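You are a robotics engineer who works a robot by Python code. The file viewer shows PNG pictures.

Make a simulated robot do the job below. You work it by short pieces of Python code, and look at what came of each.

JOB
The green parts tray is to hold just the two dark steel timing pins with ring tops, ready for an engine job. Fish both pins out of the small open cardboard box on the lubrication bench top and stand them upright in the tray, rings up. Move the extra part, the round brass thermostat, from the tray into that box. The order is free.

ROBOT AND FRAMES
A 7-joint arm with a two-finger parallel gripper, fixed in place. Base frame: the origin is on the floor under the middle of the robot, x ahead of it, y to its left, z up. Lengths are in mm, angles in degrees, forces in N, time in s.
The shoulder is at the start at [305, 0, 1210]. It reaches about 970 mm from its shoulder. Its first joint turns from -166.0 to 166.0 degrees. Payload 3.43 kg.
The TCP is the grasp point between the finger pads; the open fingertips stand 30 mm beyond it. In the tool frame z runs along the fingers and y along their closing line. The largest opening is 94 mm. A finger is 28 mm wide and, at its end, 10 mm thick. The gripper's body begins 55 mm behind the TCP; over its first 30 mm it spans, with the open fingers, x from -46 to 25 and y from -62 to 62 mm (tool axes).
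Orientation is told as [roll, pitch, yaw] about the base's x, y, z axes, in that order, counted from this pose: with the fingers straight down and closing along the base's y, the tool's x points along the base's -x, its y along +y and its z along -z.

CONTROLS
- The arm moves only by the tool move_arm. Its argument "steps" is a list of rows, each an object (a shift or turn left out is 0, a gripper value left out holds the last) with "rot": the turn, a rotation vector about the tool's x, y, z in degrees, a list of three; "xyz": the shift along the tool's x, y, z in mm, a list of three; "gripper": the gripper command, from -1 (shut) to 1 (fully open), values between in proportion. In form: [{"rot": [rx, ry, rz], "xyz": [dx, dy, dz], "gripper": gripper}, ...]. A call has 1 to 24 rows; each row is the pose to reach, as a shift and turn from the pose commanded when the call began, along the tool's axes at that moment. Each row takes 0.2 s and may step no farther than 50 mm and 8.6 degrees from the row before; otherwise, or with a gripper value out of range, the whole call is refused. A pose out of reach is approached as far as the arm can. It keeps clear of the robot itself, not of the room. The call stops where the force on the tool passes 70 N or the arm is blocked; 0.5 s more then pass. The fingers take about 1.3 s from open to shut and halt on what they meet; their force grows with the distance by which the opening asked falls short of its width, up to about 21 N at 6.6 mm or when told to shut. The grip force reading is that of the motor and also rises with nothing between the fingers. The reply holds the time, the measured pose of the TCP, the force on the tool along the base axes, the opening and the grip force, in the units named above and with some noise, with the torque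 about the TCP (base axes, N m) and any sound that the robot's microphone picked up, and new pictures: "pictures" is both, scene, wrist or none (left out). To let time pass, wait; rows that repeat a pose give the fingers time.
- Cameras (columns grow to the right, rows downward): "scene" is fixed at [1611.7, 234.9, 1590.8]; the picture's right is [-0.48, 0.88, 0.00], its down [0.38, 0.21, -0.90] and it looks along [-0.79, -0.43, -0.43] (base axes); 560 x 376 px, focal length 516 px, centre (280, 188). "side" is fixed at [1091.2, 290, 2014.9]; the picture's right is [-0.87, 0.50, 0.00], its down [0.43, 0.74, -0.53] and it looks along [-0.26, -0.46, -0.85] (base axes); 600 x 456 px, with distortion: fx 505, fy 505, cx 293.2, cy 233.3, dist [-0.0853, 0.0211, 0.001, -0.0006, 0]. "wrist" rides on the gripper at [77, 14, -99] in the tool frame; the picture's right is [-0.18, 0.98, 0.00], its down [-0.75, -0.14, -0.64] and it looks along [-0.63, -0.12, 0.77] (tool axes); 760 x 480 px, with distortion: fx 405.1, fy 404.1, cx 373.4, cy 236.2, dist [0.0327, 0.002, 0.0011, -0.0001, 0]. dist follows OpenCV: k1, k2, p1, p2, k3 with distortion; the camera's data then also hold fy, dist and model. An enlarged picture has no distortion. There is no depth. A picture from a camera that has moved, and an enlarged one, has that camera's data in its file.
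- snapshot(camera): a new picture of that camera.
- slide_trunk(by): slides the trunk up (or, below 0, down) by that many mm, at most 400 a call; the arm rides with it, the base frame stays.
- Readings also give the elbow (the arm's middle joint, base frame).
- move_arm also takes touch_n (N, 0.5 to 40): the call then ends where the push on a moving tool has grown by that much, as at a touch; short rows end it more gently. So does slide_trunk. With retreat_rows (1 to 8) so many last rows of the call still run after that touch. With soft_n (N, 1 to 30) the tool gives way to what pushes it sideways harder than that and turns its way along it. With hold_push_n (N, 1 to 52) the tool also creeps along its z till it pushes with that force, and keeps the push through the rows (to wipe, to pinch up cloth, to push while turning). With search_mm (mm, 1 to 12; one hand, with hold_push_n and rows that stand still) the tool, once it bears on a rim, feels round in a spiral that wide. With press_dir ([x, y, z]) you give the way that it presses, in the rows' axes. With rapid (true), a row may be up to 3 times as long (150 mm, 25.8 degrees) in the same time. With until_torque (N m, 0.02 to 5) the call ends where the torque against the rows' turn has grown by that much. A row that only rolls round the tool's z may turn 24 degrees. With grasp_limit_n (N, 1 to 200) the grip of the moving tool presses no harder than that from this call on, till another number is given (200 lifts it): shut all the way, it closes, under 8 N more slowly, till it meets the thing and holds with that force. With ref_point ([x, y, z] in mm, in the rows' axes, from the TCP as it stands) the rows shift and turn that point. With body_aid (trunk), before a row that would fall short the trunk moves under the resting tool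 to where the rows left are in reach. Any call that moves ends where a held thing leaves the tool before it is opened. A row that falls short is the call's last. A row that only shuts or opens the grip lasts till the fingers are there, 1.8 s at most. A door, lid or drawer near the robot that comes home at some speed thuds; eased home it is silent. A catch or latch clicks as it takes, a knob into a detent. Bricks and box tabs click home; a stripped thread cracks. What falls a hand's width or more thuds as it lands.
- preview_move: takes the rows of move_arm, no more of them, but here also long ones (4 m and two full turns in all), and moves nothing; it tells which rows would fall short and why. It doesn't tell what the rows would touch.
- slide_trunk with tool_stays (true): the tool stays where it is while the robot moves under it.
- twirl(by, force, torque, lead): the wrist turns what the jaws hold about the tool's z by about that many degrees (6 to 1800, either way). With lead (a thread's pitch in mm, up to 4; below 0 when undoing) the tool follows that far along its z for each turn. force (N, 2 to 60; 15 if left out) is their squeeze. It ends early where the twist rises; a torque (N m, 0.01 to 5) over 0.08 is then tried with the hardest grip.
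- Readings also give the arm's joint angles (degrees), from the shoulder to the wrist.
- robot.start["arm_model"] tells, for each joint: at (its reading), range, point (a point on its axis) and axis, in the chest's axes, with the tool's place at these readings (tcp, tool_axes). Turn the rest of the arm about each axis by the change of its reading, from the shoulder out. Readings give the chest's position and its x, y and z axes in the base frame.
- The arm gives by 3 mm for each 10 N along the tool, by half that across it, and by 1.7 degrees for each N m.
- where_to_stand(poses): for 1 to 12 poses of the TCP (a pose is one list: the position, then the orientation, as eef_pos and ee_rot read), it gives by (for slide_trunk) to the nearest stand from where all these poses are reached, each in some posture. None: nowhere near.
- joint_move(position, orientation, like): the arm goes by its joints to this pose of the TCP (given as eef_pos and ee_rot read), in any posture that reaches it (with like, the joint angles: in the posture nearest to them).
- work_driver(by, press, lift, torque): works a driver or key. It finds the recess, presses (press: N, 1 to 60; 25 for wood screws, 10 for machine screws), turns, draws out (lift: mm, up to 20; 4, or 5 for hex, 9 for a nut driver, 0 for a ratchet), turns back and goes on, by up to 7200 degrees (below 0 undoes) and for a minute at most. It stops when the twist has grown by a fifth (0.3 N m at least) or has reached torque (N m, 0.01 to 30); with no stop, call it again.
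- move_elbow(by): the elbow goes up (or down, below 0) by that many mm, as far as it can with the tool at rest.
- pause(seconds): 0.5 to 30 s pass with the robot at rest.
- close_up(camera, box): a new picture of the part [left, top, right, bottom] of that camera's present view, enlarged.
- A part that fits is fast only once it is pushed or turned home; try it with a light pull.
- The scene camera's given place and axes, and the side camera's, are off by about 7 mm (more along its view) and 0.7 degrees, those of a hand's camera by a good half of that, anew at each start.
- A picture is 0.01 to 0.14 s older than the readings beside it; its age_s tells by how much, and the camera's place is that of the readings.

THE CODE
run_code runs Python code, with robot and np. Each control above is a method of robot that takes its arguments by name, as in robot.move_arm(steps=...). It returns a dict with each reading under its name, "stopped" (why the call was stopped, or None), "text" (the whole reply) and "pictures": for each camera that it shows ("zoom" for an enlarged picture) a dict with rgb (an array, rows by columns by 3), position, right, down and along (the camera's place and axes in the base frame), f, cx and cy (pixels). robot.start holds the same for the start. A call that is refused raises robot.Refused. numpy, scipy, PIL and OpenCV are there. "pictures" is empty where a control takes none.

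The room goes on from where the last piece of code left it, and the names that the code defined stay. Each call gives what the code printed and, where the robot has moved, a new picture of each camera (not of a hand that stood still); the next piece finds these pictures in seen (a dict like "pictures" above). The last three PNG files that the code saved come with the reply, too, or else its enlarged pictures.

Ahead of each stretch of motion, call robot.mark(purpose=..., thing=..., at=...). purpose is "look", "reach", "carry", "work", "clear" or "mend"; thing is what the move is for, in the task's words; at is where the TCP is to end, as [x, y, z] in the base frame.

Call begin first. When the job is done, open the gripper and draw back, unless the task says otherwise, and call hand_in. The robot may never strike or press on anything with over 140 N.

Request:
begin()

```text
The code runs in /workdir/runs/start0.
clock: 0.0
eef_pos: [685.6, 125.2, 1309.1]
ee_rot: [-0.1, -0.1, 0.0]
wrist_force: [-0.3, 0.9, -0.4]
wrist_torque: [0.0, -0.01, 0.03]
gripper_width: 93.8
finger_force: 0.1
joint angles: [35.4, 108.1, -55.8, 109.7, -59.1, 113.4, -93.5]
elbow: [631.2, -195.1, 1355.7]
trunk travel left (down, up): [-325.0, 165.0]
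chest position: [305.6, 0.1, 1208.4]
chest axes: [[1.0, 0.0002, -0.0016], [-0.0002, 1.0, 0.0], [0.0016, 0.0, 1.0]]
at 0 s; pictures: scene, wrist, side
```

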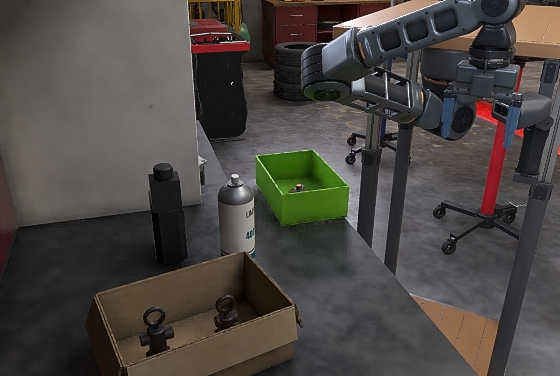

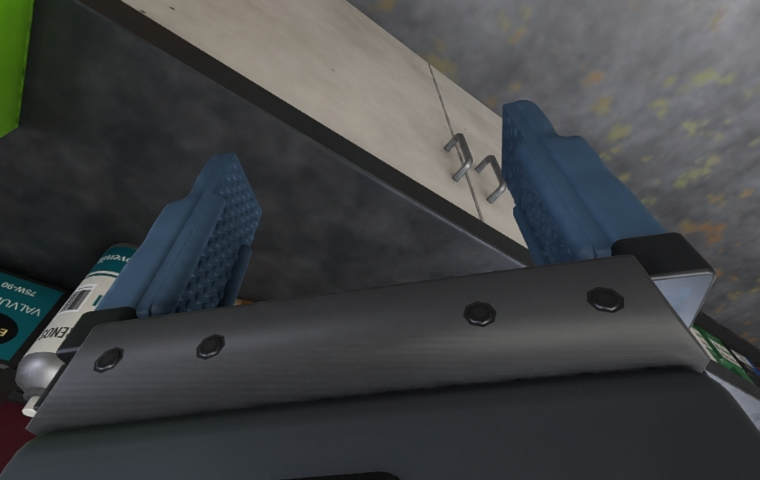

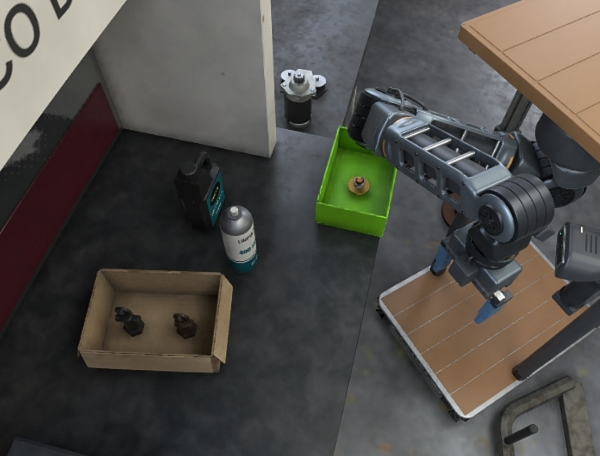

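```python
import numpy as np, cv2
from PIL import Image
print(robot.start.keys())
print(robot.start['arm_model'])
for k,v in robot.start['pictures'].items():
    print(k,{a:b for a,b in v.items() if a!='rgb'})
Z={}
def zoom(cam,box,name):
    r=robot.close_up(camera=cam,box=box)
    p=r['pictures']['zoom']
    Z[name]=p
    Image.fromarray(p['rgb']).save(name+'.png')
    print(name,p['rgb'].shape,{a:b for a,b in p.items() if a!='rgb'})
    return p
zoom('side',[70,250,250,390],'s_box')
zoom('scene',[80,240,310,376],'c_box')
zoom('side',[300,115,420,245],'s_tray')
```

```text
dict_keys(['stopped', 'text', 'clock', 'eef_pos', 'ee_rot', 'wrist_force', 'wrist_torque', 'gripper_width', 'finger_force', 'joint angles', 'elbow', 'trunk travel left (down, up)', 'chest position', 'chest axes', 'pictures', 'arm_model'])
{'at': [35.42, 108.09, -55.83, 109.74, -59.05, 113.4, -93.5], 'range': [[-164.0, 164.0], [-84.0, 124.0], [-147.0, 147.0], [2.0, 147.0], [-164.0, 164.0], [-115.0, 115.0], [-172.0, 172.0]], 'point': [[-2.0, 0.0, 101.3], [-1.9, 0.0, 1.3], [91.7, -66.6, 39.0], [323.1, -191.7, 147.8], [362.3, -97.0, 211.7], [375.7, 125.5, 308.3], [375.9, 125.5, 238.3]], 'axis': [[0.0016, 0.0, -1.0], [-0.5796, -0.8149, -0.0009], [0.7742, -0.5509, 0.3117], [-0.5361, -0.3088, 0.7856], [0.0552, 0.9158, 0.3977], [-0.9981, 0.0613, -0.0025], [0.0025, 0.0005, -1.0]], 'slides': [False, False, False, False, False, False, False], 'tcp': [376.2, 125.6, 103.3], 'tool_axes': [[-1.0, 0.0002, -0.0025], [0.0002, 1.0, 0.0005], [0.0025, 0.0005, -1.0]]}
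scene {'position': array([1611.7,  234.9, 1590.8]), 'right': array([-0.4812,  0.8766,  0.    ]), 'down': array([ 0.3768,  0.2068, -0.9029]), 'along': array([-0.7915, -0.4345, -0.4298]), 'f': 516.5, 'cx': 280.0, 'cy': 188.0, 'age_s': 0.088}
wrist {'position': array([ 608. ,  140. , 1408.5]), 'right': array([0.1846, 0.9828, 0.0013]), 'down': array([ 0.7548, -0.1426,  0.6403]), 'along': array([ 0.6295, -0.1173, -0.7681]), 'f': 405.1, 'cx': 373.4, 'cy': 236.2, 'fy': 404.1, 'dist': array([ 0.0327,  0.002 ,  0.0011, -0.0001,  0.    ]), 'model': 'radial', 'age_s': 0.034}
side {'position': array([1091.2,  290. , 2014.9]), 'right': array([-0.8661,  0.4998,  0.    ]), 'down': array([ 0.4251,  0.7367, -0.526 ]), 'along': array([-0.2629, -0.4556, -0.8505]), 'f': 505.0, 'cx': 293.2, 'cy': 233.3, 'fy': 505.0, 'dist': array([-0.0853,  0.0211,  0.001 , -0.0006,  0.    ]), 'model': 'radial', 'age_s': 0.076}
s_box (453, 600, 3) {'position': array([1091.2,  290. , 2014.9]), 'right': array([-0.8661,  0.4998,  0.    ]), 'down': array([ 0.4251,  0.7367, -0.526 ]), 'along': array([-0.2629, -0.4556, -0.8505]), 'f': 1595.1, 'cx': 728.8, 'cy': -52.8, 'age_s': 0.076}
c_box (376, 560, 3) {'position': array([1611.7,  234.9, 1590.8]), 'right': array([-0.4812,  0.8766,  0.    ]), 'down': array([ 0.3768,  0.2068, -0.9029]), 'along': array([-0.7915, -0.4345, -0.4298]), 'f': 1257.6, 'cx': 487.0, 'cy': -81.7, 'age_s': 0.088}
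s_tray (453, 600, 3) {'position': array([1091.2,  290. , 2014.9]), 'right': array([-0.8661,  0.4998,  0.    ]), 'down': array([ 0.4251,  0.7367, -0.526 ]), 'along': array([-0.2629, -0.4556, -0.8505]), 'f': 1741.0, 'cx': 67.0, 'cy': 412.5, 'age_s': 0.076}
at 0 s; pictures: s_box.png, c_box.png, s_tray.png
```

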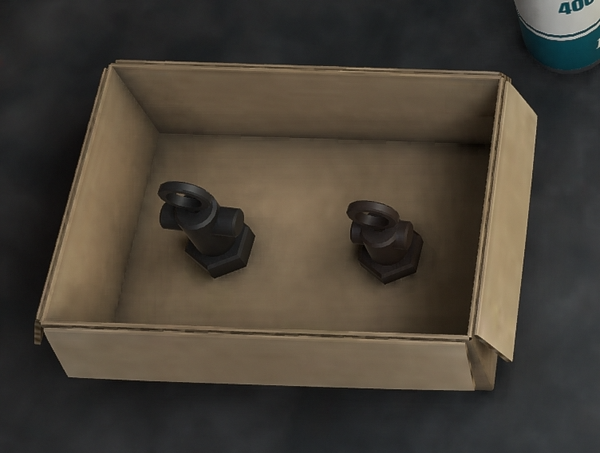

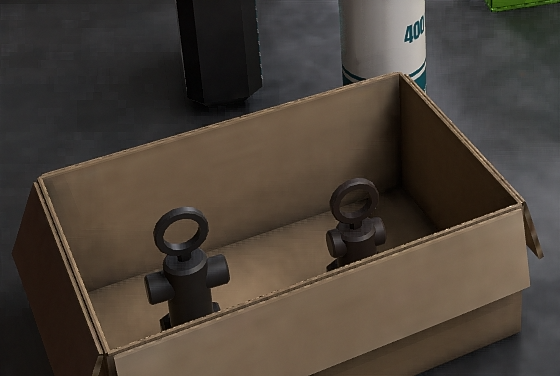

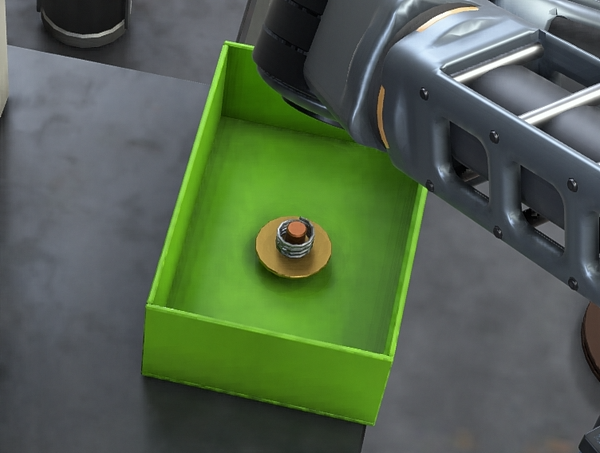

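```python
zoom('scene',[245,135,360,235],'c_tray')
zoom('scene',[125,285,255,370],'c_pins')
zoom('side',[105,285,210,355],'s_pins')
```

```text
c_tray (376, 560, 3) {'position': array([1611.7,  234.9, 1590.8]), 'right': array([-0.4812,  0.8766,  0.    ]), 'down': array([ 0.3768,  0.2068, -0.9029]), 'along': array([-0.7915, -0.4345, -0.4298]), 'f': 1942.1, 'cx': 195.4, 'cy': 199.3, 'age_s': 0.088}
c_pins (376, 560, 3) {'position': array([1611.7,  234.9, 1590.8]), 'right': array([-0.4812,  0.8766,  0.    ]), 'down': array([ 0.3768,  0.2068, -0.9029]), 'along': array([-0.7915, -0.4345, -0.4298]), 'f': 2225.0, 'cx': 667.7, 'cy': -412.9, 'age_s': 0.088}
s_pins (453, 600, 3) {'position': array([1091.2,  290. , 2014.9]), 'right': array([-0.8661,  0.4998,  0.    ]), 'down': array([ 0.4251,  0.7367, -0.526 ]), 'along': array([-0.2629, -0.4556, -0.8505]), 'f': 2814.6, 'cx': 1064.8, 'cy': -262.1, 'age_s': 0.076}
at 0 s; pictures: c_tray.png, c_pins.png, s_pins.png
```

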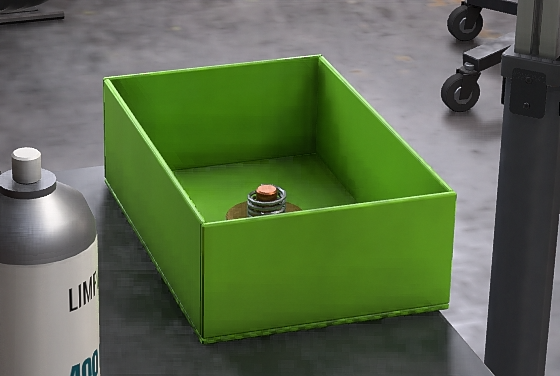

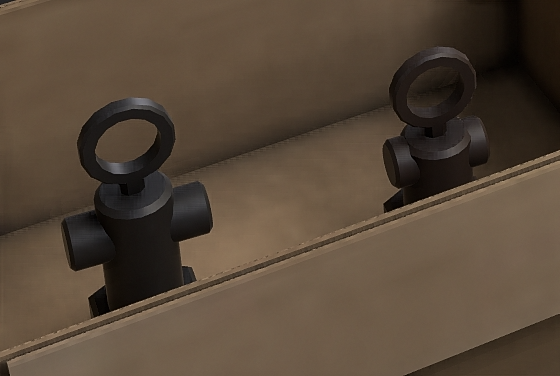

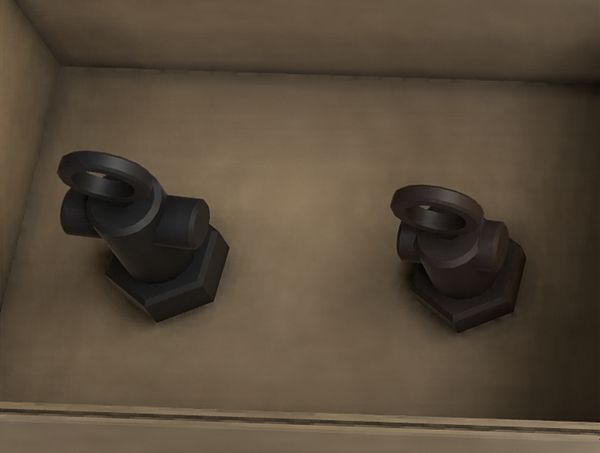

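```python
def ray(p,u,v):
    if 'dist' in p:
        K=np.array([[p['f'],0,p['cx']],[0,p.get('fy',p['f']),p['cy']],[0,0,1]])
        x,y=cv2.undistortPoints(np.array([[[u,v]]],float),K,np.array(p['dist'],float))[0,0]
    else:
        x=(u-p['cx'])/p['f']; y=(v-p['cy'])/p['f']
    d=np.array(p['along'])+x*np.array(p['right'])+y*np.array(p['down'])
    return np.array(p['position'],float),d/np.linalg.norm(d)
def tri(*obs):
    A=np.zeros((3,3));b=np.zeros(3);R=[]
    for p,u,v in obs:
        if isinstance(p,str):p=Z[p]
        o,d=ray(p,u,v);M=np.eye(3)-np.outer(d,d);A+=M;b+=M@o;R.append((o,M))
    X=np.linalg.solve(A,b)
    return X.round(1),[round(float(np.linalg.norm(M@(X-o))),1) for o,M in R]
def onz(p,u,v,z):
    if isinstance(p,str):p=Z[p]
    o,d=ray(p,u,v);return (o+d*(z-o[2])/d[2]).round(1)
def proj(p,X):
    if isinstance(p,str):p=Z[p]
    X=np.array(X,float)-p['position']
    c=np.array([X@p['right'],X@p['down'],X@p['along']])
    if 'dist' in p:
        K=np.array([[p['f'],0,p['cx']],[0,p.get('fy',p['f']),p['cy']],[0,0,1]])
        return cv2.projectPoints(c.reshape(1,1,3),np.zeros(3),np.zeros(3),K,np.array(p['dist'],float))[0].ravel()
    return np.array([p['cx']+p['f']*c[0]/c[2],p['cy']+p['f']*c[1]/c[2]])
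print('ringA',tri(('c_pins',126,140),('s_pins',105,177)))
print('ringB',tri(('c_pins',433,86),('s_pins',437,211)))
print('box far-left',tri(('c_box',40,177),('s_box',112,62)))
print('box far-right',tri(('c_box',402,73),('s_box',505,75)))
print('box near-right',tri(('c_box',522,205),('s_box',472,338)))
print('box near-left',tri(('c_box',107,354),('s_box',42,323)))
print('box floor far right',tri(('c_box',400,187),('s_box',492,145)))
print('tray near-left top',tri(('c_tray',203,224),('s_tray',147,305)))
print('tray near-right top',tri(('c_tray',456,193),('s_tray',392,358)))
print('tray far-left top',tri(('c_tray',105,78),('s_tray',224,42)))
print('tray near-left bot',tri(('c_tray',203,342),('s_tray',143,375)))
print('tray near-right bot',tri(('c_tray',449,307),('s_tray',376,425)))
print('thermo top',tri(('c_tray',266,189),('s_tray',297,229)))
S=robot.start['pictures']
print('can top',tri((S['scene'],235,176),(S['side'],234,210)))
print('bottle top',tri((S['scene'],163,166),(S['side'],188,166)))
```

```text
ringA (array([1186.4, -203.5, 1111.9]), [1.3, 1.3])
ringB (array([1092.8, -145.6, 1091. ]), [0.5, 0.5])
box far-left (array([1193.9, -309.3, 1117.4]), [2.3, 2.3])
box far-right (array([ 982.6, -179.8, 1113.6]), [1.3, 1.3])
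box near-right (array([1073.5,  -36.8, 1115. ]), [0.0, 0.0])
box near-left (array([1283.9, -165.8, 1118.7]), [1.4, 1.4])
box floor far right (array([1002.8, -175.3, 1032.2]), [4.8, 4.8])
tray near-left top (array([ 720. , -249.5, 1091.8]), [0.0, 0.0])
tray near-right top (array([ 605.5, -137.7, 1089.7]), [0.2, 0.2])
tray far-left top (array([ 551.9, -418.5, 1091.7]), [0.6, 0.6])
tray near-left bot (array([ 721.6, -247.5, 1013.8]), [1.0, 1.0])
tray near-right bot (array([ 605.2, -136.4, 1011. ]), [1.4, 1.4])
thermo top (array([ 578.4, -278.6, 1049. ]), [0.9, 0.9])
can top (array([ 916.1, -239.1, 1216.1]), [0.9, 0.9])
bottle top (array([ 949.3, -377.1, 1220.8]), [3.1, 3.1])
at 0 s; pictures: none, as the robot has not moved
```

```python
zoom('scene',[400,0,560,160],'c_hand')
zoom('side',[400,170,580,340],'s_hand')
zoom('side',[335,165,385,205],'s_th')
```

```text
c_hand (376, 560, 3) {'position': array([1611.7,  234.9, 1590.8]), 'right': array([-0.4812,  0.8766,  0.    ]), 'down': array([ 0.3768,  0.2068, -0.9029]), 'along': array([-0.7915, -0.4345, -0.4298]), 'f': 1213.8, 'cx': -98.0, 'cy': 441.8, 'age_s': 0.088}
s_hand (453, 600, 3) {'position': array([1091.2,  290. , 2014.9]), 'right': array([-0.8661,  0.4998,  0.    ]), 'down': array([ 0.4251,  0.7367, -0.526 ]), 'along': array([-0.2629, -0.4556, -0.8505]), 'f': 1306.7, 'cx': -221.8, 'cy': 169.0, 'age_s': 0.076}
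s_th (453, 600, 3) {'position': array([1091.2,  290. , 2014.9]), 'right': array([-0.8661,  0.4998,  0.    ]), 'down': array([ 0.4251,  0.7367, -0.526 ]), 'along': array([-0.2629, -0.4556, -0.8505]), 'f': 5675.2, 'cx': -453.8, 'cy': 771.1, 'age_s': 0.076}
at 0 s; pictures: c_hand.png, s_hand.png, s_th.png
```

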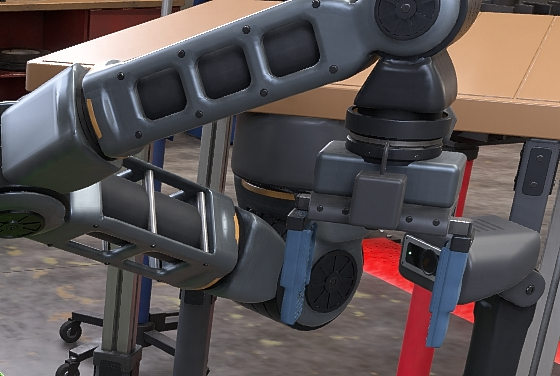

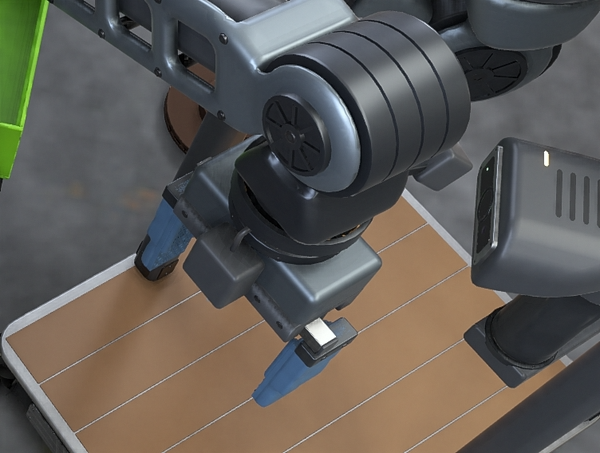

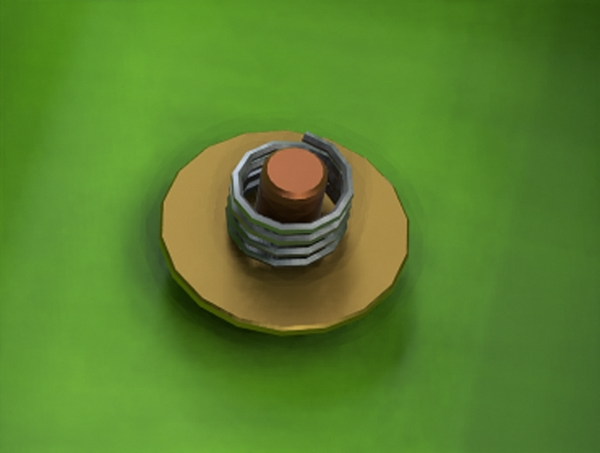

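```python
zoom('side',[0,0,330,290],'s_env')
zoom('scene',[120,100,300,290],'c_env')
zoom('scene',[275,172,325,205],'c_th')
```

```text
s_env (453, 600, 3) {'position': array([1091.2,  290. , 2014.9]), 'right': array([-0.8661,  0.4998,  0.    ]), 'down': array([ 0.4251,  0.7367, -0.526 ]), 'along': array([-0.2629, -0.4556, -0.8505]), 'f': 756.5, 'cx': 487.3, 'cy': 366.0, 'age_s': 0.076}
c_env (376, 560, 3) {'position': array([1611.7,  234.9, 1590.8]), 'right': array([-0.4812,  0.8766,  0.    ]), 'down': array([ 0.3768,  0.2068, -0.9029]), 'along': array([-0.7915, -0.4345, -0.4298]), 'f': 1022.2, 'cx': 418.5, 'cy': 174.1, 'age_s': 0.088}
c_th (376, 560, 3) {'position': array([1611.7,  234.9, 1590.8]), 'right': array([-0.4812,  0.8766,  0.    ]), 'down': array([ 0.3768,  0.2068, -0.9029]), 'along': array([-0.7915, -0.4345, -0.4298]), 'f': 5785.1, 'cx': 56.0, 'cy': 182.4, 'age_s': 0.088}
at 0 s; pictures: s_env.png, c_env.png, c_th.png
```

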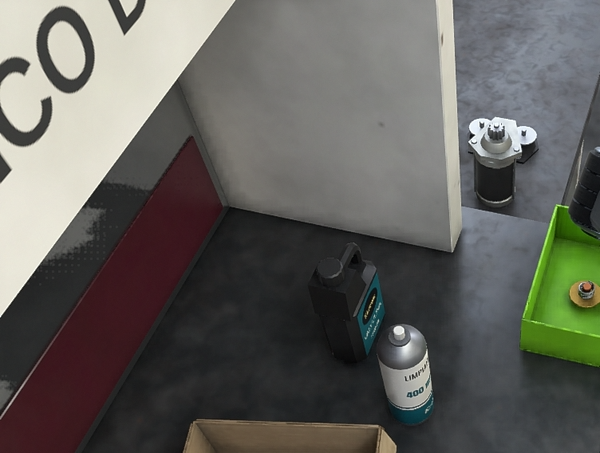

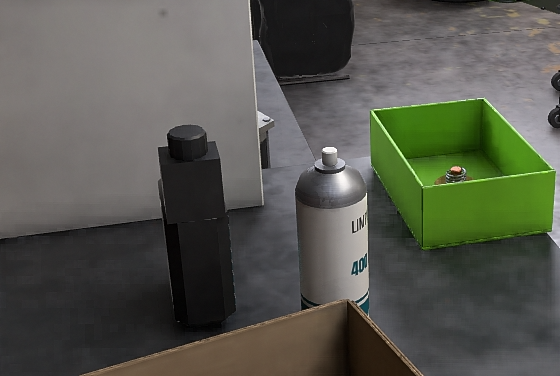

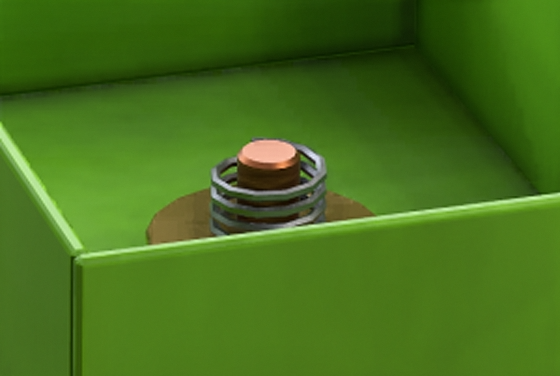

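```python
print('th top',tri(('c_th',268,153),('s_th',295,172)))
for z in (1020,1024,1027,1030):
    c=onz('s_th',285,229,z); print(z,c,proj('c_th',c), np.linalg.norm(onz('s_th',161,225,z)-onz('s_th',409,233,z)))
print('partition',onz('s_env',451,251,1012),onz('s_env',461,230,1012),onz('s_env',229,207,1012),onz('c_env',263,205,1012))
print('bench edge',onz(S['side'],380,240,1012),onz(S['side'],333,455,1012),onz(S['scene'],347,220,1012),onz(S['scene'],478,375,1012))
zoom('scene',[135,300,180,345],'c_A');zoom('side',[108,298,152,342],'s_A')
zoom('scene',[205,290,250,335],'c_B');zoom('side',[163,303,207,347],'s_B')
def up(n,g=0.55):
    a=Z[n]['rgb'].astype(float)/255
    return (np.clip(a*2.2,0,1)**0.8*255).astype(np.uint8)
Image.fromarray(np.vstack([np.pad(up('c_A'),((0,0),(0,40),(0,0))),up('s_A')])).save('A.png')
Image.fromarray(np.vstack([np.pad(up('c_B'),((0,0),(0,40),(0,0))),up('s_B')])).save('B.png')
```

```text
th top (array([ 578.4, -278.6, 1048.9]), [0.5, 0.5])
1020 [ 573.7 -283.  1020. ] [259.71777591 259.21856624] 54.20922430730776
1024 [ 575.8 -280.7 1024. ] [264.92941887 248.94506132] 53.93329213018618
1027 [ 577.3 -279.  1027. ] [268.91369384 241.04014324] 53.84876971667967
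1030 [ 578.9 -277.3 1030. ] [272.71406391 233.26883876] 53.71079965891404
partition [ 719. -480. 1012.] [ 681.  -513.2 1012. ] [1014.6 -768.7 1012. ] [ 716.6 -476.2 1012. ]
bench edge [ 615.7 -130.7 1012. ] [ 959.2  209.5 1012. ] [ 622.  -132.1 1012. ] [ 969.5  216.9 1012. ]
c_A (376, 560, 3) {'position': array([1611.7,  234.9, 1590.8]), 'right': array([-0.4812,  0.8766,  0.    ]), 'down': array([ 0.3768,  0.2068, -0.9029]), 'along': array([-0.7915, -0.4345, -0.4298]), 'f': 4315.9, 'cx': 1303.6, 'cy': -935.8, 'age_s': 0.088}
s_A (453, 600, 3) {'position': array([1091.2,  290. , 2014.9]), 'right': array([-0.8661,  0.4998,  0.    ]), 'down': array([ 0.4251,  0.7367, -0.526 ]), 'along': array([-0.2629, -0.4556, -0.8505]), 'f': 5085.9, 'cx': 1962.3, 'cy': -656.4, 'age_s': 0.076}
c_B (376, 560, 3) {'position': array([1611.7,  234.9, 1590.8]), 'right': array([-0.4812,  0.8766,  0.    ]), 'down': array([ 0.3768,  0.2068, -0.9029]), 'along': array([-0.7915, -0.4345, -0.4298]), 'f': 4315.9, 'cx': 718.7, 'cy': -852.3, 'age_s': 0.088}
s_B (453, 600, 3) {'position': array([1091.2,  290. , 2014.9]), 'right': array([-0.8661,  0.4998,  0.    ]), 'down': array([ 0.4251,  0.7367, -0.526 ]), 'along': array([-0.2629, -0.4556, -0.8505]), 'f': 5115.4, 'cx': 1403.5, 'cy': -708.4, 'age_s': 0.076}
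at 0 s; pictures: s_B.png, A.png, B.png
```

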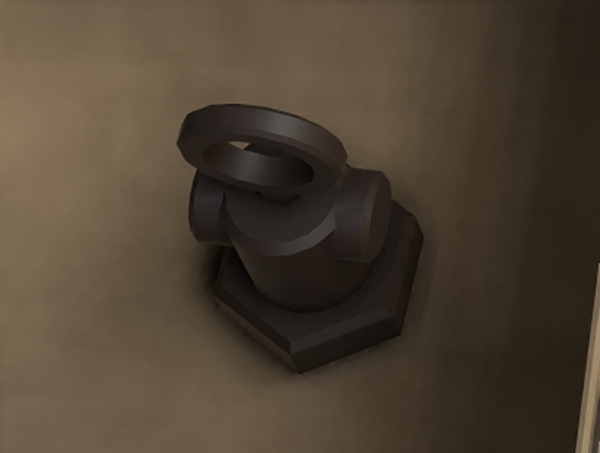

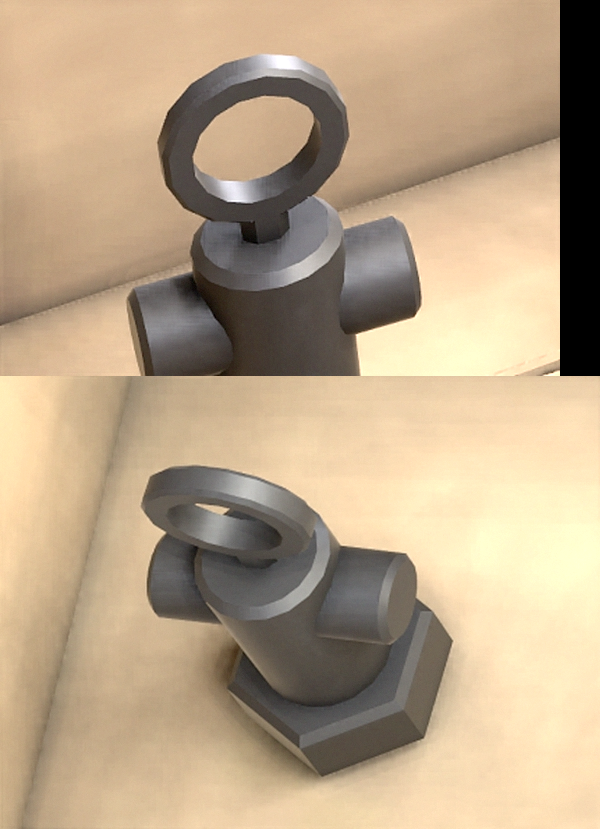

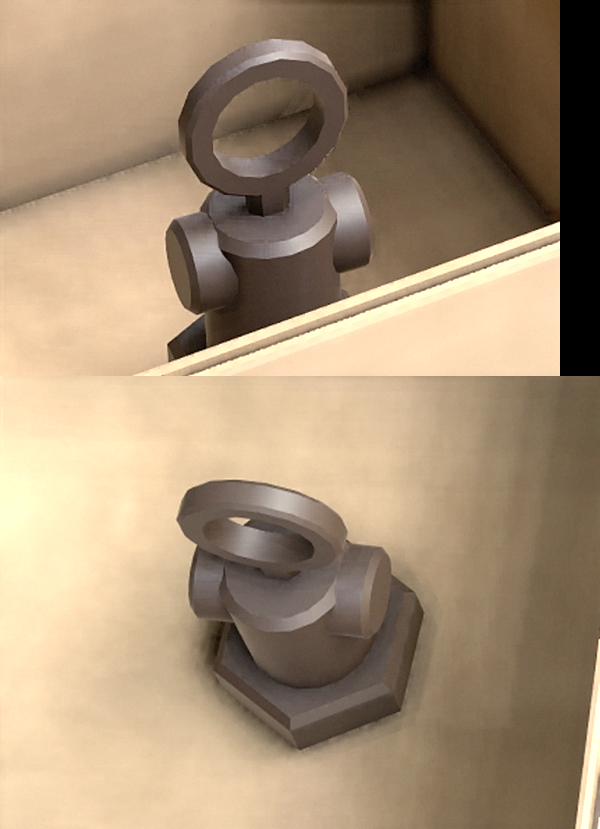

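```python
from scipy.optimize import least_squares
from scipy.spatial.transform import Rotation as Rot
def projN(p,X):
    if isinstance(p,str):p=Z[p]
    X=np.atleast_2d(np.array(X,float))-p['position']
    c=np.stack([X@p['right'],X@p['down'],X@p['along']],1)
    if 'dist' in p:
        K=np.array([[p['f'],0,p['cx']],[0,p.get('fy',p['f']),p['cy']],[0,0,1]])
        return cv2.projectPoints(c.reshape(-1,1,3),np.zeros(3),np.zeros(3),K,np.array(p['dist'],float))[0].reshape(-1,2)
    return np.stack([p['cx']+p['f']*c[:,0]/c[:,2],p['cy']+p['f']*c[:,1]/c[:,2]],1)
def circ(C,psi,r,n=360):
    t=np.linspace(0,2*np.pi,n);e=np.array([np.cos(np.radians(psi)),np.sin(np.radians(psi)),0])
    return np.array(C)+r*(np.outer(np.cos(t),e)+np.outer(np.sin(t),[0,0,1]))
def fitring(obs,x0):
    def f(x):
        out=[]
        for k,(n,pts) in enumerate(obs.items()):
            P=projN(n,circ(x[:3],x[3],x[4],1440))
            if k==0:P=P+x[5:7]
            for q in pts: out.append(np.min(np.linalg.norm(P-q,axis=1)))
        return np.r_[out,0.03*x[5:7]]
    r=least_squares(f,np.r_[x0,0,0],diff_step=None,x_scale=1);return r.x.round(1),np.abs(r.fun).max().round(1)
oA={'c_A':[(193,160),(200,130),(230,104),(265,95),(295,100),(315,118),(321,140),(310,172),(285,194),(245,204),(212,197),(196,180)],
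    's_A':[(167,137),(178,127),(200,125),(235,132),(265,147),(283,163),(277,175),(255,178),(215,170),(182,153)]}
oB={'c_B':[(213,145),(220,115),(245,90),(280,77),(308,83),(323,105),(321,132),(300,160),(262,178),(232,176),(217,163)],
    's_B':[(202,153),(215,142),(245,141),(282,148),(308,162),(315,175),(303,186),(272,187),(235,178),(208,165)]}
print(fitring(oA,[1188,-201,1112,-45,11]))
print(fitring(oB,[1094,-144,1091,-45,11]))
# cross bars
print('A bar',onz('s_A',403,222,1078),onz('s_A',160,197,1078))
print('A top of body',tri(('c_A',266,237),('s_A',264,184)))
print('B top of body',tri(('c_B',274,211),('s_B',281,199)))
for z in (1014,1018,1022):
    print(z,'A hex',onz('s_A',323,399,z),onz('s_A',422,360,z),'B hex',onz('s_B',302,373,z),onz('s_B',401,334,z))
```

```text
(array([1187.3, -197.3, 1121. ,  -39. ,   11. ,   -8.2,   45.5]), np.float64(2.7))
(array([1094.6, -143.4, 1092.5,  -35.8,   10.9,    3.3,   12.1]), np.float64(2.0))
A bar [1166.9 -189.3 1078. ] [1206.3 -218.1 1078. ]
A top of body (array([1186.2, -203.2, 1089.9]), [0.9, 0.9])
B top of body (array([1093.6, -144.2, 1070.3]), [0.8, 0.8])
1014 A hex [1200.2 -193.8 1014. ] [1179.6 -191.5 1014. ] B hex [1105.2 -134.1 1014. ] [1084.4 -131.6 1014. ]
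1018 A hex [1199.7 -191.8 1018. ] [1179.2 -189.6 1018. ] B hex [1105.2 -132.4 1018. ] [1084.4 -129.9 1018. ]
1022 A hex [1199.3 -189.9 1022. ] [1178.9 -187.7 1022. ] B hex [1105.1 -130.7 1022. ] [1084.4 -128.3 1022. ]
at 0 s; pictures: none, as the robot has not moved
```

```python
AM=robot.start['arm_model']
q0=np.array(AM['at']);PT=np.array(AM['point']);AX=np.array(AM['axis']);AX/=np.linalg.norm(AX,axis=1)[:,None]
RNG=np.array(AM['range'])
CH=np.array(robot.start['chest position']);CA=np.array(robot.start['chest axes'])
def fk(q,ch=None):
    ch=CH if ch is None else ch
    R=np.eye(3);t=np.zeros(3);pts=[]
    for i in range(7):
        pts.append(R@PT[i]+t)
        Ri=Rot.from_rotvec(AX[i]*np.radians(q[i]-q0[i])).as_matrix()
        t=t+R@(PT[i]-Ri@PT[i]);R=R@Ri
    p=R@np.array(AM['tcp'])+t
    Rt=R@np.array(AM['tool_axes']).T
    return ch+CA.T@p,CA.T@Rt,np.array([ch+CA.T@x for x in pts])
R0=np.diag([-1.,1,-1])
def R_of(rpy): return Rot.from_euler('xyz',rpy,degrees=True).as_matrix()@R0
def rpy_of(R): return Rot.from_matrix(R@R0.T).as_euler('xyz',degrees=True)
def Rht(h,t):
    # fingers lean by t toward heading h, camera on the far/top side
    e=np.array([np.cos(np.radians(h)),np.sin(np.radians(h)),0]);t=np.radians(t)
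    z=e*np.sin(t)+np.array([0,0,-np.cos(t)]);x=e*np.cos(t)+np.array([0,0,np.sin(t)])
    return np.stack([x,np.cross(z,x),z],1)
print(fk(q0))
def ik(p,R,qs,ch=None,w=0.02):
    def f(q):
        a,b,_=fk(q,ch)
        return np.r_[a-p,300*Rot.from_matrix(b@R.T).as_rotvec(),w*(q-qs)]
    r=least_squares(f,np.clip(qs,RNG[:,0]+.01,RNG[:,1]-.01),bounds=(RNG[:,0],RNG[:,1]))
    return r.x,np.linalg.norm(r.fun[:6])
ringA=np.array([1186.4,-203.4,1112]);ringB=np.array([1093.2,-145,1091])
for nm,c,h,t in [('B',ringB,-36,20),('B',ringB,-36,25),('A',ringA,-36,50),('A',ringA,-36,54),('A',ringA,-36,58)]:
    R=Rht(h,t);p=c-17*R[:,2]
    print(nm,h,t,p.round(),rpy_of(R).round(),robot.where_to_stand(poses=[list(p)+list(rpy_of(R))])['text'])
    for j7 in(-150,0,100):
        qs=q0.copy();qs[6]=j7
        q,e=ik(p,R,qs);print('   ',q.round(),round(e,1),fk(q)[2][3].round(),np.linalg.norm(fk(q)[2][5]-fk(q)[2][1]).round())
```

```text
(array([ 681.94016,  125.77524, 1311.09808]), array([[-1.00000404e+00,  8.00000000e-07,  8.99900000e-04],
       [ 0.00000000e+00,  1.00000004e+00,  5.00500000e-04],
       [-9.00000000e-04,  4.99680000e-04, -1.00000400e+00]]), array([[ 3.03762080e+02,  9.96000000e-02,  1.30970320e+03],
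       [ 3.03702080e+02,  9.96200000e-02,  1.20970304e+03],
       [ 3.97375720e+02, -6.64816600e+01,  1.24725328e+03],
       [ 6.28974820e+02, -1.91535380e+02,  1.35568304e+03],
       [ 6.68258120e+02, -9.68275400e+01,  1.41952032e+03],
       [ 6.81768180e+02,  1.25675140e+02,  1.51609888e+03],
       [ 6.81856180e+02,  1.25675180e+02,  1.44609856e+03]]))
B -36 20 [1088. -142. 1107.] [  0.  20. 144.] by: None
    [  36.  124. -147.   78. -164.  -19. -172.] 223.3 [ 601. -190. 1408.] 642.0
    [  27.   96.  -87.   40. -103.   84.   50.] 0.0 [ 678. -147. 1257.] 740.0
    [  27.   98.  -91.   40. -100.   82.   50.] 0.0 [ 677. -146. 1263.] 740.0
B -36 25 [1087. -141. 1106.] [  0.  25. 144.] by: 0.0
    [  36.  124. -147.   80. -164.  -12. -172.] 223.3 [ 602. -188. 1408.] 634.0
    [  30.   95.  -86.   49. -109.   82.   55.] 0.0 [ 669. -169. 1251.] 724.0
    [  30.   98.  -92.   49. -103.   79.   56.] 0.0 [ 668. -168. 1264.] 724.0
A -36 50 [1176. -196. 1123.] [  0.  50. 144.] by: None
    [  35.  124. -147.   80. -164.   14. -172.] 247.4 [ 606. -182. 1408.] 632.0
    [  22.   94.  -93.   31. -124.   58.   55.] 0.0 [ 690. -117. 1238.] 754.0
    [  22.   97. -102.   31. -116.   56.   57.] 0.0 [ 690. -116. 1248.] 754.0
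A -36 54 [1175. -195. 1122.] [  0.  54. 144.] by: None
    [  34.  124. -147.   82. -164.   19. -172.] 247.4 [ 607. -181. 1407.] 626.0
    [  25.   93.  -91.   38. -133.   59.   61.] 0.0 [ 684. -137. 1229.] 745.0
    [  25.   97. -103.   38. -122.   55.   64.] 0.0 [ 684. -134. 1248.] 745.0
A -36 58 [1175. -195. 1121.] [  0.  58. 144.] by: None
    [  34.  123. -147.   83. -164.   24. -172.] 247.6 [ 610. -179. 1405.] 622.0
    [  27.   91.  -89.   43. -141.   59.   65.] 0.0 [ 680. -150. 1219.] 737.0
    [  27.   97. -104.   43. -128.   55.   71.] 0.0 [ 679. -146. 1248.] 737.0
at 0 s; pictures: scene, wrist, side
```

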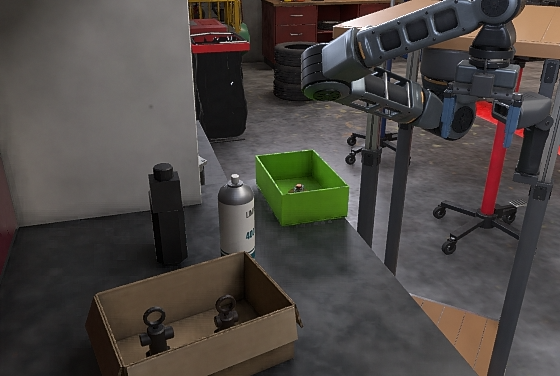

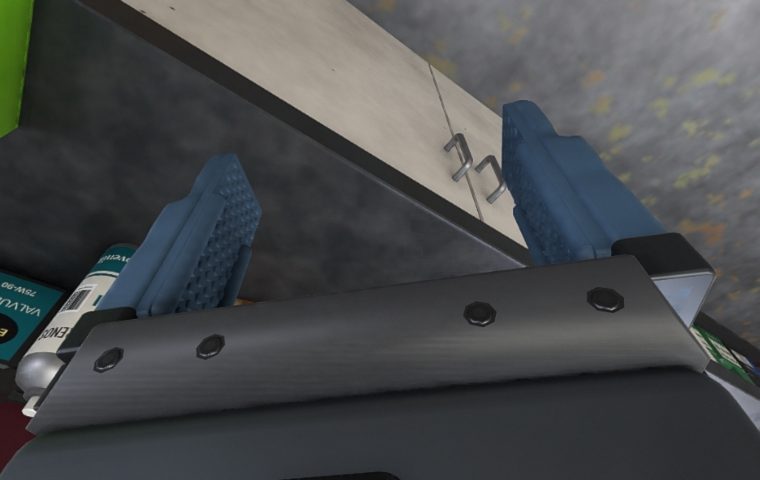

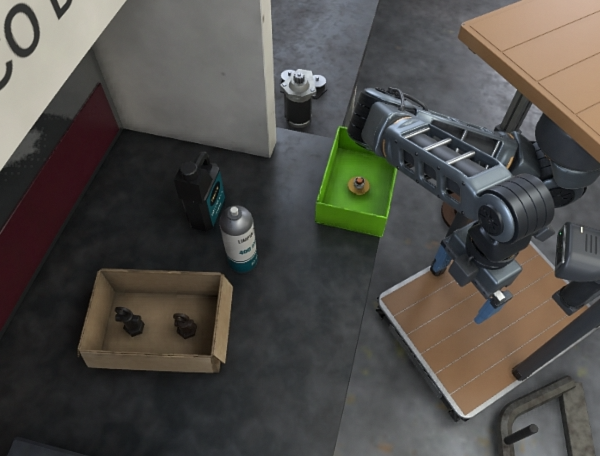

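```python
cur={'p':np.array(robot.start['eef_pos'],float),'R':R_of(robot.start['ee_rot'])}
def row(p,R,g=None,base=None):
    b=base or cur
    d={'xyz':[float(x) for x in b['R'].T@(np.array(p)-b['p'])],'rot':[float(x) for x in np.degrees(Rot.from_matrix(b['R'].T@R).as_rotvec())]}
    if g is not None:d['gripper']=float(g)
    return d
def Rz(a):return Rot.from_euler('z',a,degrees=True).as_matrix()
def pre_rows():
    return [row([760,90,1300],Rht(180-70,0)),row([860,30,1290],Rht(180-140,10)),row([950,-40,1260],Rht(-20,25))]
for nm,c,h,t in [('B',ringB,-36,20),('B',ringB,-36,25),('A',ringA,-36,50),('A',ringA,-36,54),('A',ringA,-36,58),('A',ringA,-36,62),('A',ringA,-30,55)]:
    R=Rht(h,t);p=c-17*R[:,2]
    r=robot.preview_move(steps=pre_rows()+[row(p+[0,0,100],R),row(p,R)])
    print(nm,h,t,r['text'],[k for k in r.keys()])
    print('   ',robot.where_to_stand(poses=[list(p)+list(rpy_of(R))])['text'])
```

```text
B -36 20 would fall short: row 3, 4, 5 (row 3: joint 6, 7 at its end (1 is at the shoulder); short by 50.0 mm and 127.0 degrees; another posture of the arm reaches the last pose; with body_aid the robot looks for a place from which the rows are in reach) ['stopped', 'text', 'would fall short', 'pictures']
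    by: None
B -36 25 would fall short: row 3, 4, 5 (row 3: joint 6, 7 at its end (1 is at the shoulder); short by 50.0 mm and 127.0 degrees; another posture of the arm reaches the last pose; with body_aid the robot looks for a place from which the rows are in reach) ['stopped', 'text', 'would fall short', 'pictures']
    by: 0.0
A -36 50 would fall short: row 3, 4, 5 (row 3: joint 6, 7 at its end (1 is at the shoulder); short by 50.0 mm and 127.0 degrees; another posture of the arm reaches the last pose; with body_aid the robot looks for a place from which the rows are in reach) ['stopped', 'text', 'would fall short', 'pictures']
    by: None
A -36 54 would fall short: row 3, 4, 5 (row 3: joint 6, 7 at its end (1 is at the shoulder); short by 50.0 mm and 127.0 degrees; another posture of the arm reaches the last pose; with body_aid the robot looks for a place from which the rows are in reach) ['stopped', 'text', 'would fall short', 'pictures']
    by: None
A -36 58 would fall short: row 3, 4, 5 (row 3: joint 6, 7 at its end (1 is at the shoulder); short by 50.0 mm and 127.0 degrees; another posture of the arm reaches the last pose; with body_aid the robot looks for a place from which the rows are in reach) ['stopped', 'text', 'would fall short', 'pictures']
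    by: None
A -36 62 would fall short: row 3, 4, 5 (row 3: joint 6, 7 at its end (1 is at the shoulder); short by 50.0 mm and 127.0 degrees; another posture of the arm reaches the last pose; with body_aid the robot looks for a place from which the rows are in reach) ['stopped', 'text', 'would fall short', 'pictures']
    by: None
A -30 55 would fall short: row 3, 4, 5 (row 3: joint 6, 7 at its end (1 is at the shoulder); short by 50.0 mm and 127.0 degrees; another posture of the arm reaches the last pose; with body_aid the robot looks for a place from which the rows are in reach) ['stopped', 'text', 'would fall short', 'pictures']
    by: None
at 0 s; pictures: scene, wrist, side
```

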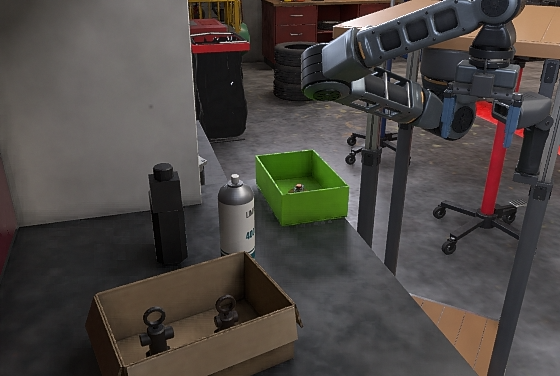

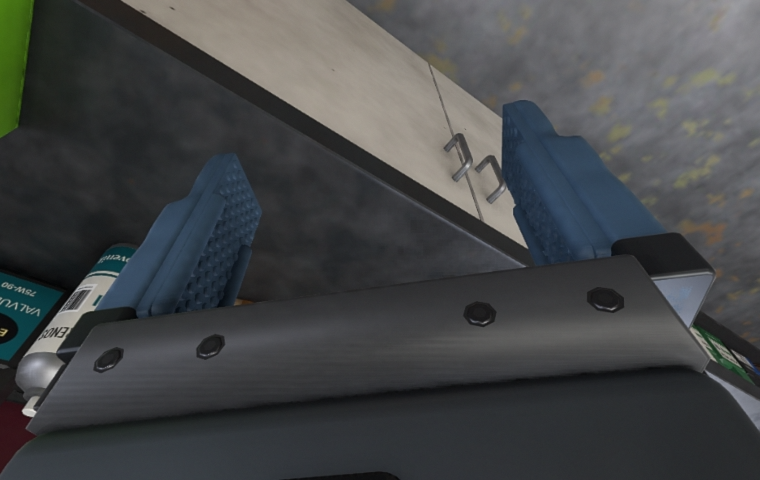

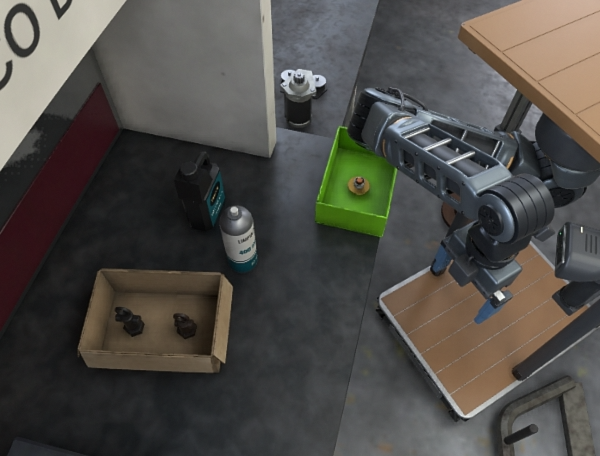

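```python
def unwrap(rows):
    prev=np.zeros(3)
    for r in rows:
        v=np.array(r['rot']);n=np.linalg.norm(v)
        if n>1e-6:
            c=[v,v*(n-360)/n,v*(n+360)/n];v=min(c,key=lambda a:np.linalg.norm(a-prev))
        r['rot']=[float(x) for x in v];prev=v
    return rows
for nm,c,h,t in [('B',ringB,-36,20),('B',ringB,-36,25),('A',ringA,-36,46),('A',ringA,-36,50),('A',ringA,-36,54),('A',ringA,-36,58),('A',ringA,-36,62),('A',ringA,-30,55)]:
    R=Rht(h,t);p=c-17*R[:,2]
    r=robot.preview_move(steps=unwrap(pre_rows()+[row(p+[0,0,100],R),row(p,R)]))
    print(nm,h,t,r['text'])
```

```text
B -36 20 every row is in reach
B -36 25 every row is in reach
A -36 46 would fall short: row 4, 5 (row 4: the arm is stretched; short by 17.0 mm and 2.0 degrees; another posture of the arm reaches the last pose; with body_aid the robot looks for a place from which the rows are in reach)
A -36 50 every row is in reach
A -36 54 every row is in reach
A -36 58 every row is in reach
A -36 62 every row is in reach
A -30 55 every row is in reach
at 0 s; pictures: scene, wrist, side
```

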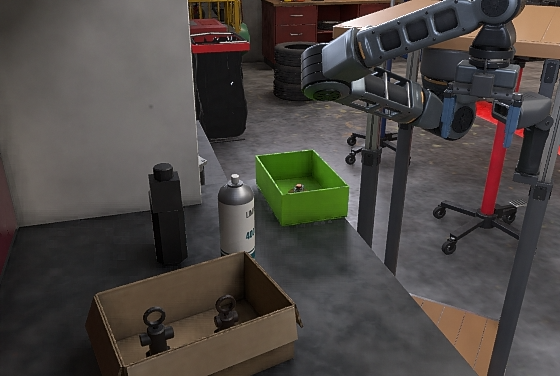

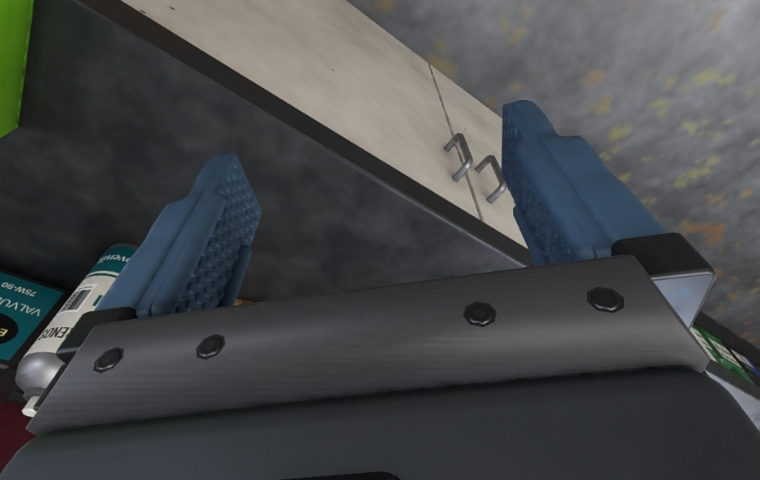

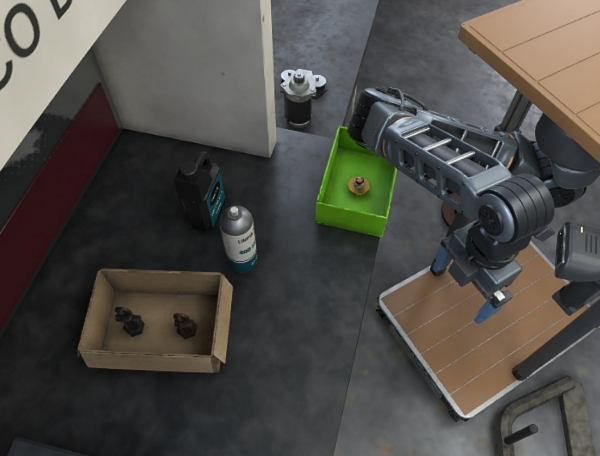

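```python
T=np.array([578.7,-278.1,0]);ta=np.array([-0.705,-0.709,0]);tb=np.array([-0.715,0.699,0])
def track(wps,qs,ch=None,n=12):
    # wps: (p,h,t)
    out=[];q=qs.copy()
    for (p0,h0,t0),(p1,h1,t1) in zip(wps[:-1],wps[1:]):
        for s in np.linspace(0,1,n+1)[1:]:
            q,e=ik(np.array(p0)*(1-s)+np.array(p1)*s,Rht(h0+(h1-h0)*s,t0+(t1-t0)*s),q,ch)
        out.append((q.copy(),e))
    return out
qA=np.array([25,97,-103,38,-122,55,64.]);qB=np.array([30,98,-92,49,-103,79,56.])
for nm,qs,c,t,aa in [('A',qA,ringA,54,-45),('A',qA,ringA,54,50),('B',qB,ringB,23,60),('th',qB,np.array([1122,-165,1048.]),25,0)]:
  for h in (45,20,0,-36,-70,-100,-135):
    R=Rht(-36,t);p=c-17*R[:,2]
    d=T+aa*ta+[0,0,c[2]]-17*Rht(h,t)[:,2]
    wps=[(p,-36,t),(p+[-30,20,120],-36,t),([880,-70,1250],-36+(h+36)*.3,t),(d+[0,0,120],h,t),(d,h,t)]
    o=track(wps,qs,n=5)
    print(nm,aa,h,o[-2][0].round(),round(o[-2][1]),o[-1][0].round(),round(o[-1][1]),'elbow',fk(o[-1][0])[2][3].round(),'wrist',fk(o[-1][0])[2][5].round())
```

```text
A -45 45 [110.  78. -54. 121. -54.  80. -28.] 0 [115.  65. -67. 126. -65.  79. -35.] 0 elbow [ 178. -352. 1055.] wrist [ 483. -373. 1242.]
A -45 20 [119.  83. -57. 134. -69.  64.  -2.] 0 [124.  71. -73. 140. -83.  62.  -8.] 0 elbow [ 117. -339. 1091.] wrist [ 442. -308. 1242.]
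A -45 0 [123.  91. -58. 143. -86.  58.  28.] 0 [ 125.   76.  -75.  147. -104.   59.   23.] 12 elbow [ 109. -344. 1124.] wrist [ 437. -260. 1245.]
A -45 -36 [ 107.  100.  -55.  147. -105.   90.   78.] 26 [  91.   58.  -56.  147. -135.  115.   52.] 69 elbow [ 328. -355. 1018.] wrist [ 519. -190. 1273.]
A -45 -70 [  95.  121.  -68.  146. -100.  106.  122.] 0 [  83.  106.  -89.  147. -117.  115.  130.] 29 elbow [ 389. -379. 1324.] wrist [ 582.  -84. 1250.]
A -45 -100 [ 84. 124. -80. 134. -88. 115. 145.] 30 [ 73. 118. -99. 138. -94. 115. 160.] 0 elbow [ 447. -330. 1395.] wrist [ 642.  -69. 1242.]
A -45 -135 [ 76. 124. -94. 119. -69. 115. 171.] 73 [  66.  124. -112.  118.  -71.  111.  172.] 17 elbow [ 478. -296. 1423.] wrist [ 743. -130. 1246.]
A 50 45 [117.  75. -51. 114. -50.  91. -37.] 0 [121.  62. -61. 119. -60.  91. -44.] 0 elbow [ 143. -329. 1038.] wrist [ 416. -441. 1242.]
A 50 20 [126.  77. -53. 127. -62.  75. -16.] 0 [132.  64. -67. 132. -73.  74. -23.] 0 elbow [  83. -298. 1047.] wrist [ 375. -375. 1242.]
A 50 0 [132.  82. -55. 137. -75.  66.   7.] 0 [138.  69. -72. 143. -90.  63.   1.] 0 elbow [  46. -283. 1078.] wrist [ 364. -313. 1242.]
A 50 -36 [ 125.   90.  -52.  147. -102.   82.   58.] 16 [ 108.   48.  -46.  147. -125.  108.   31.] 55 elbow [ 230. -309.  959.] wrist [ 417. -266. 1263.]
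A 50 -70 [ 112.  110.  -61.  147. -105.  105.  104.] 15 [ 103.   92.  -79.  147. -128.  115.  104.] 54 elbow [ 253. -401. 1228.] wrist [ 532. -177. 1262.]
A 50 -100 [100. 124. -75. 139. -93. 115. 136.] 0 [  91.  115.  -95.  145. -105.  114.  150.] 0 elbow [ 334. -367. 1377.] wrist [ 575. -137. 1242.]
A 50 -135 [ 93. 124. -89. 125. -78. 115. 160.] 62 [  82.  121. -105.  127.  -80.  114.  171.] 0 elbow [ 391. -343. 1406.] wrist [ 670. -187. 1242.]
B 60 45 [107.  80. -47. 117. -64. 113. -27.] 0 [111.  66. -57. 124. -78. 111. -32.] 0 elbow [ 197. -364. 1068.] wrist [ 475. -382. 1295.]
B 60 20 [111.  82. -48. 123. -70. 106.  -4.] 0 [116.  69. -59. 131. -84. 104.  -9.] 0 elbow [ 167. -358. 1081.] wrist [ 455. -350. 1295.]
B 60 0 [114.  85. -49. 128. -74. 103.  16.] 0 [118.  72. -62. 135. -89. 100.  12.] 0 elbow [ 150. -358. 1101.] wrist [ 450. -321. 1295.]
B 60 -36 [114.  92. -53. 133. -81. 102.  55.] 0 [118.  81. -68. 142. -98.  98.  55.] 0 elbow [ 148. -370. 1162.] wrist [ 466. -270. 1295.]
B 60 -70 [112. 101. -58. 133. -83. 106.  93.] 0 [113.  92. -74. 142. -99. 102.  97.] 0 elbow [ 184. -386. 1235.] wrist [ 507. -239. 1295.]
B 60 -100 [108. 109. -64. 129. -79. 110. 123.] 0 [107. 100. -79. 137. -93. 105. 129.] 0 elbow [ 227. -389. 1288.] wrist [ 552. -235. 1295.]
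B 60 -135 [104. 115. -73. 121. -69. 112. 154.] 0 [102. 107. -86. 129. -82. 105. 161.] 0 elbow [ 263. -385. 1329.] wrist [ 598. -259. 1295.]
th 0 45 [105.  79. -54. 123. -68. 103. -23.] 0 [111.  66. -67. 128. -82. 101. -29.] 0 elbow [ 206. -364. 1063.] wrist [ 512. -344. 1249.]
th 0 20 [110.  82. -56. 130. -74.  96.   2.] 0 [115.  70. -70. 135. -90.  93.  -3.] 0 elbow [ 177. -362. 1082.] wrist [ 491. -310. 1249.]
th 0 0 [111.  86. -57. 135. -80.  93.  24.] 0 [116.  74. -73. 140. -97.  90.  20.] 0 elbow [ 166. -367. 1108.] wrist [ 485. -278. 1249.]
th 0 -36 [110.  95. -61. 140. -88.  95.  66.] 0 [ 112.   85.  -79.  146. -107.   91.   68.] 0 elbow [ 191. -387. 1180.] wrist [ 503. -223. 1249.]
th 0 -70 [104. 104. -66. 138. -87. 102. 105.] 0 [ 103.   95.  -85.  144. -106.   98.  110.] 0 elbow [ 255. -399. 1252.] wrist [ 547. -190. 1249.]
th 0 -100 [ 98. 111. -73. 132. -81. 106. 135.] 0 [ 95. 102. -89. 138. -96. 102. 142.] 0 elbow [ 307. -396. 1294.] wrist [ 595. -186. 1249.]
th 0 -135 [ 94. 115. -80. 123. -70. 108. 165.] 0 [ 90. 107. -94. 128. -83. 102. 171.] 0 elbow [ 340. -387. 1322.] wrist [ 645. -212. 1249.]
at 0 s; pictures: none, as the robot has not moved
```

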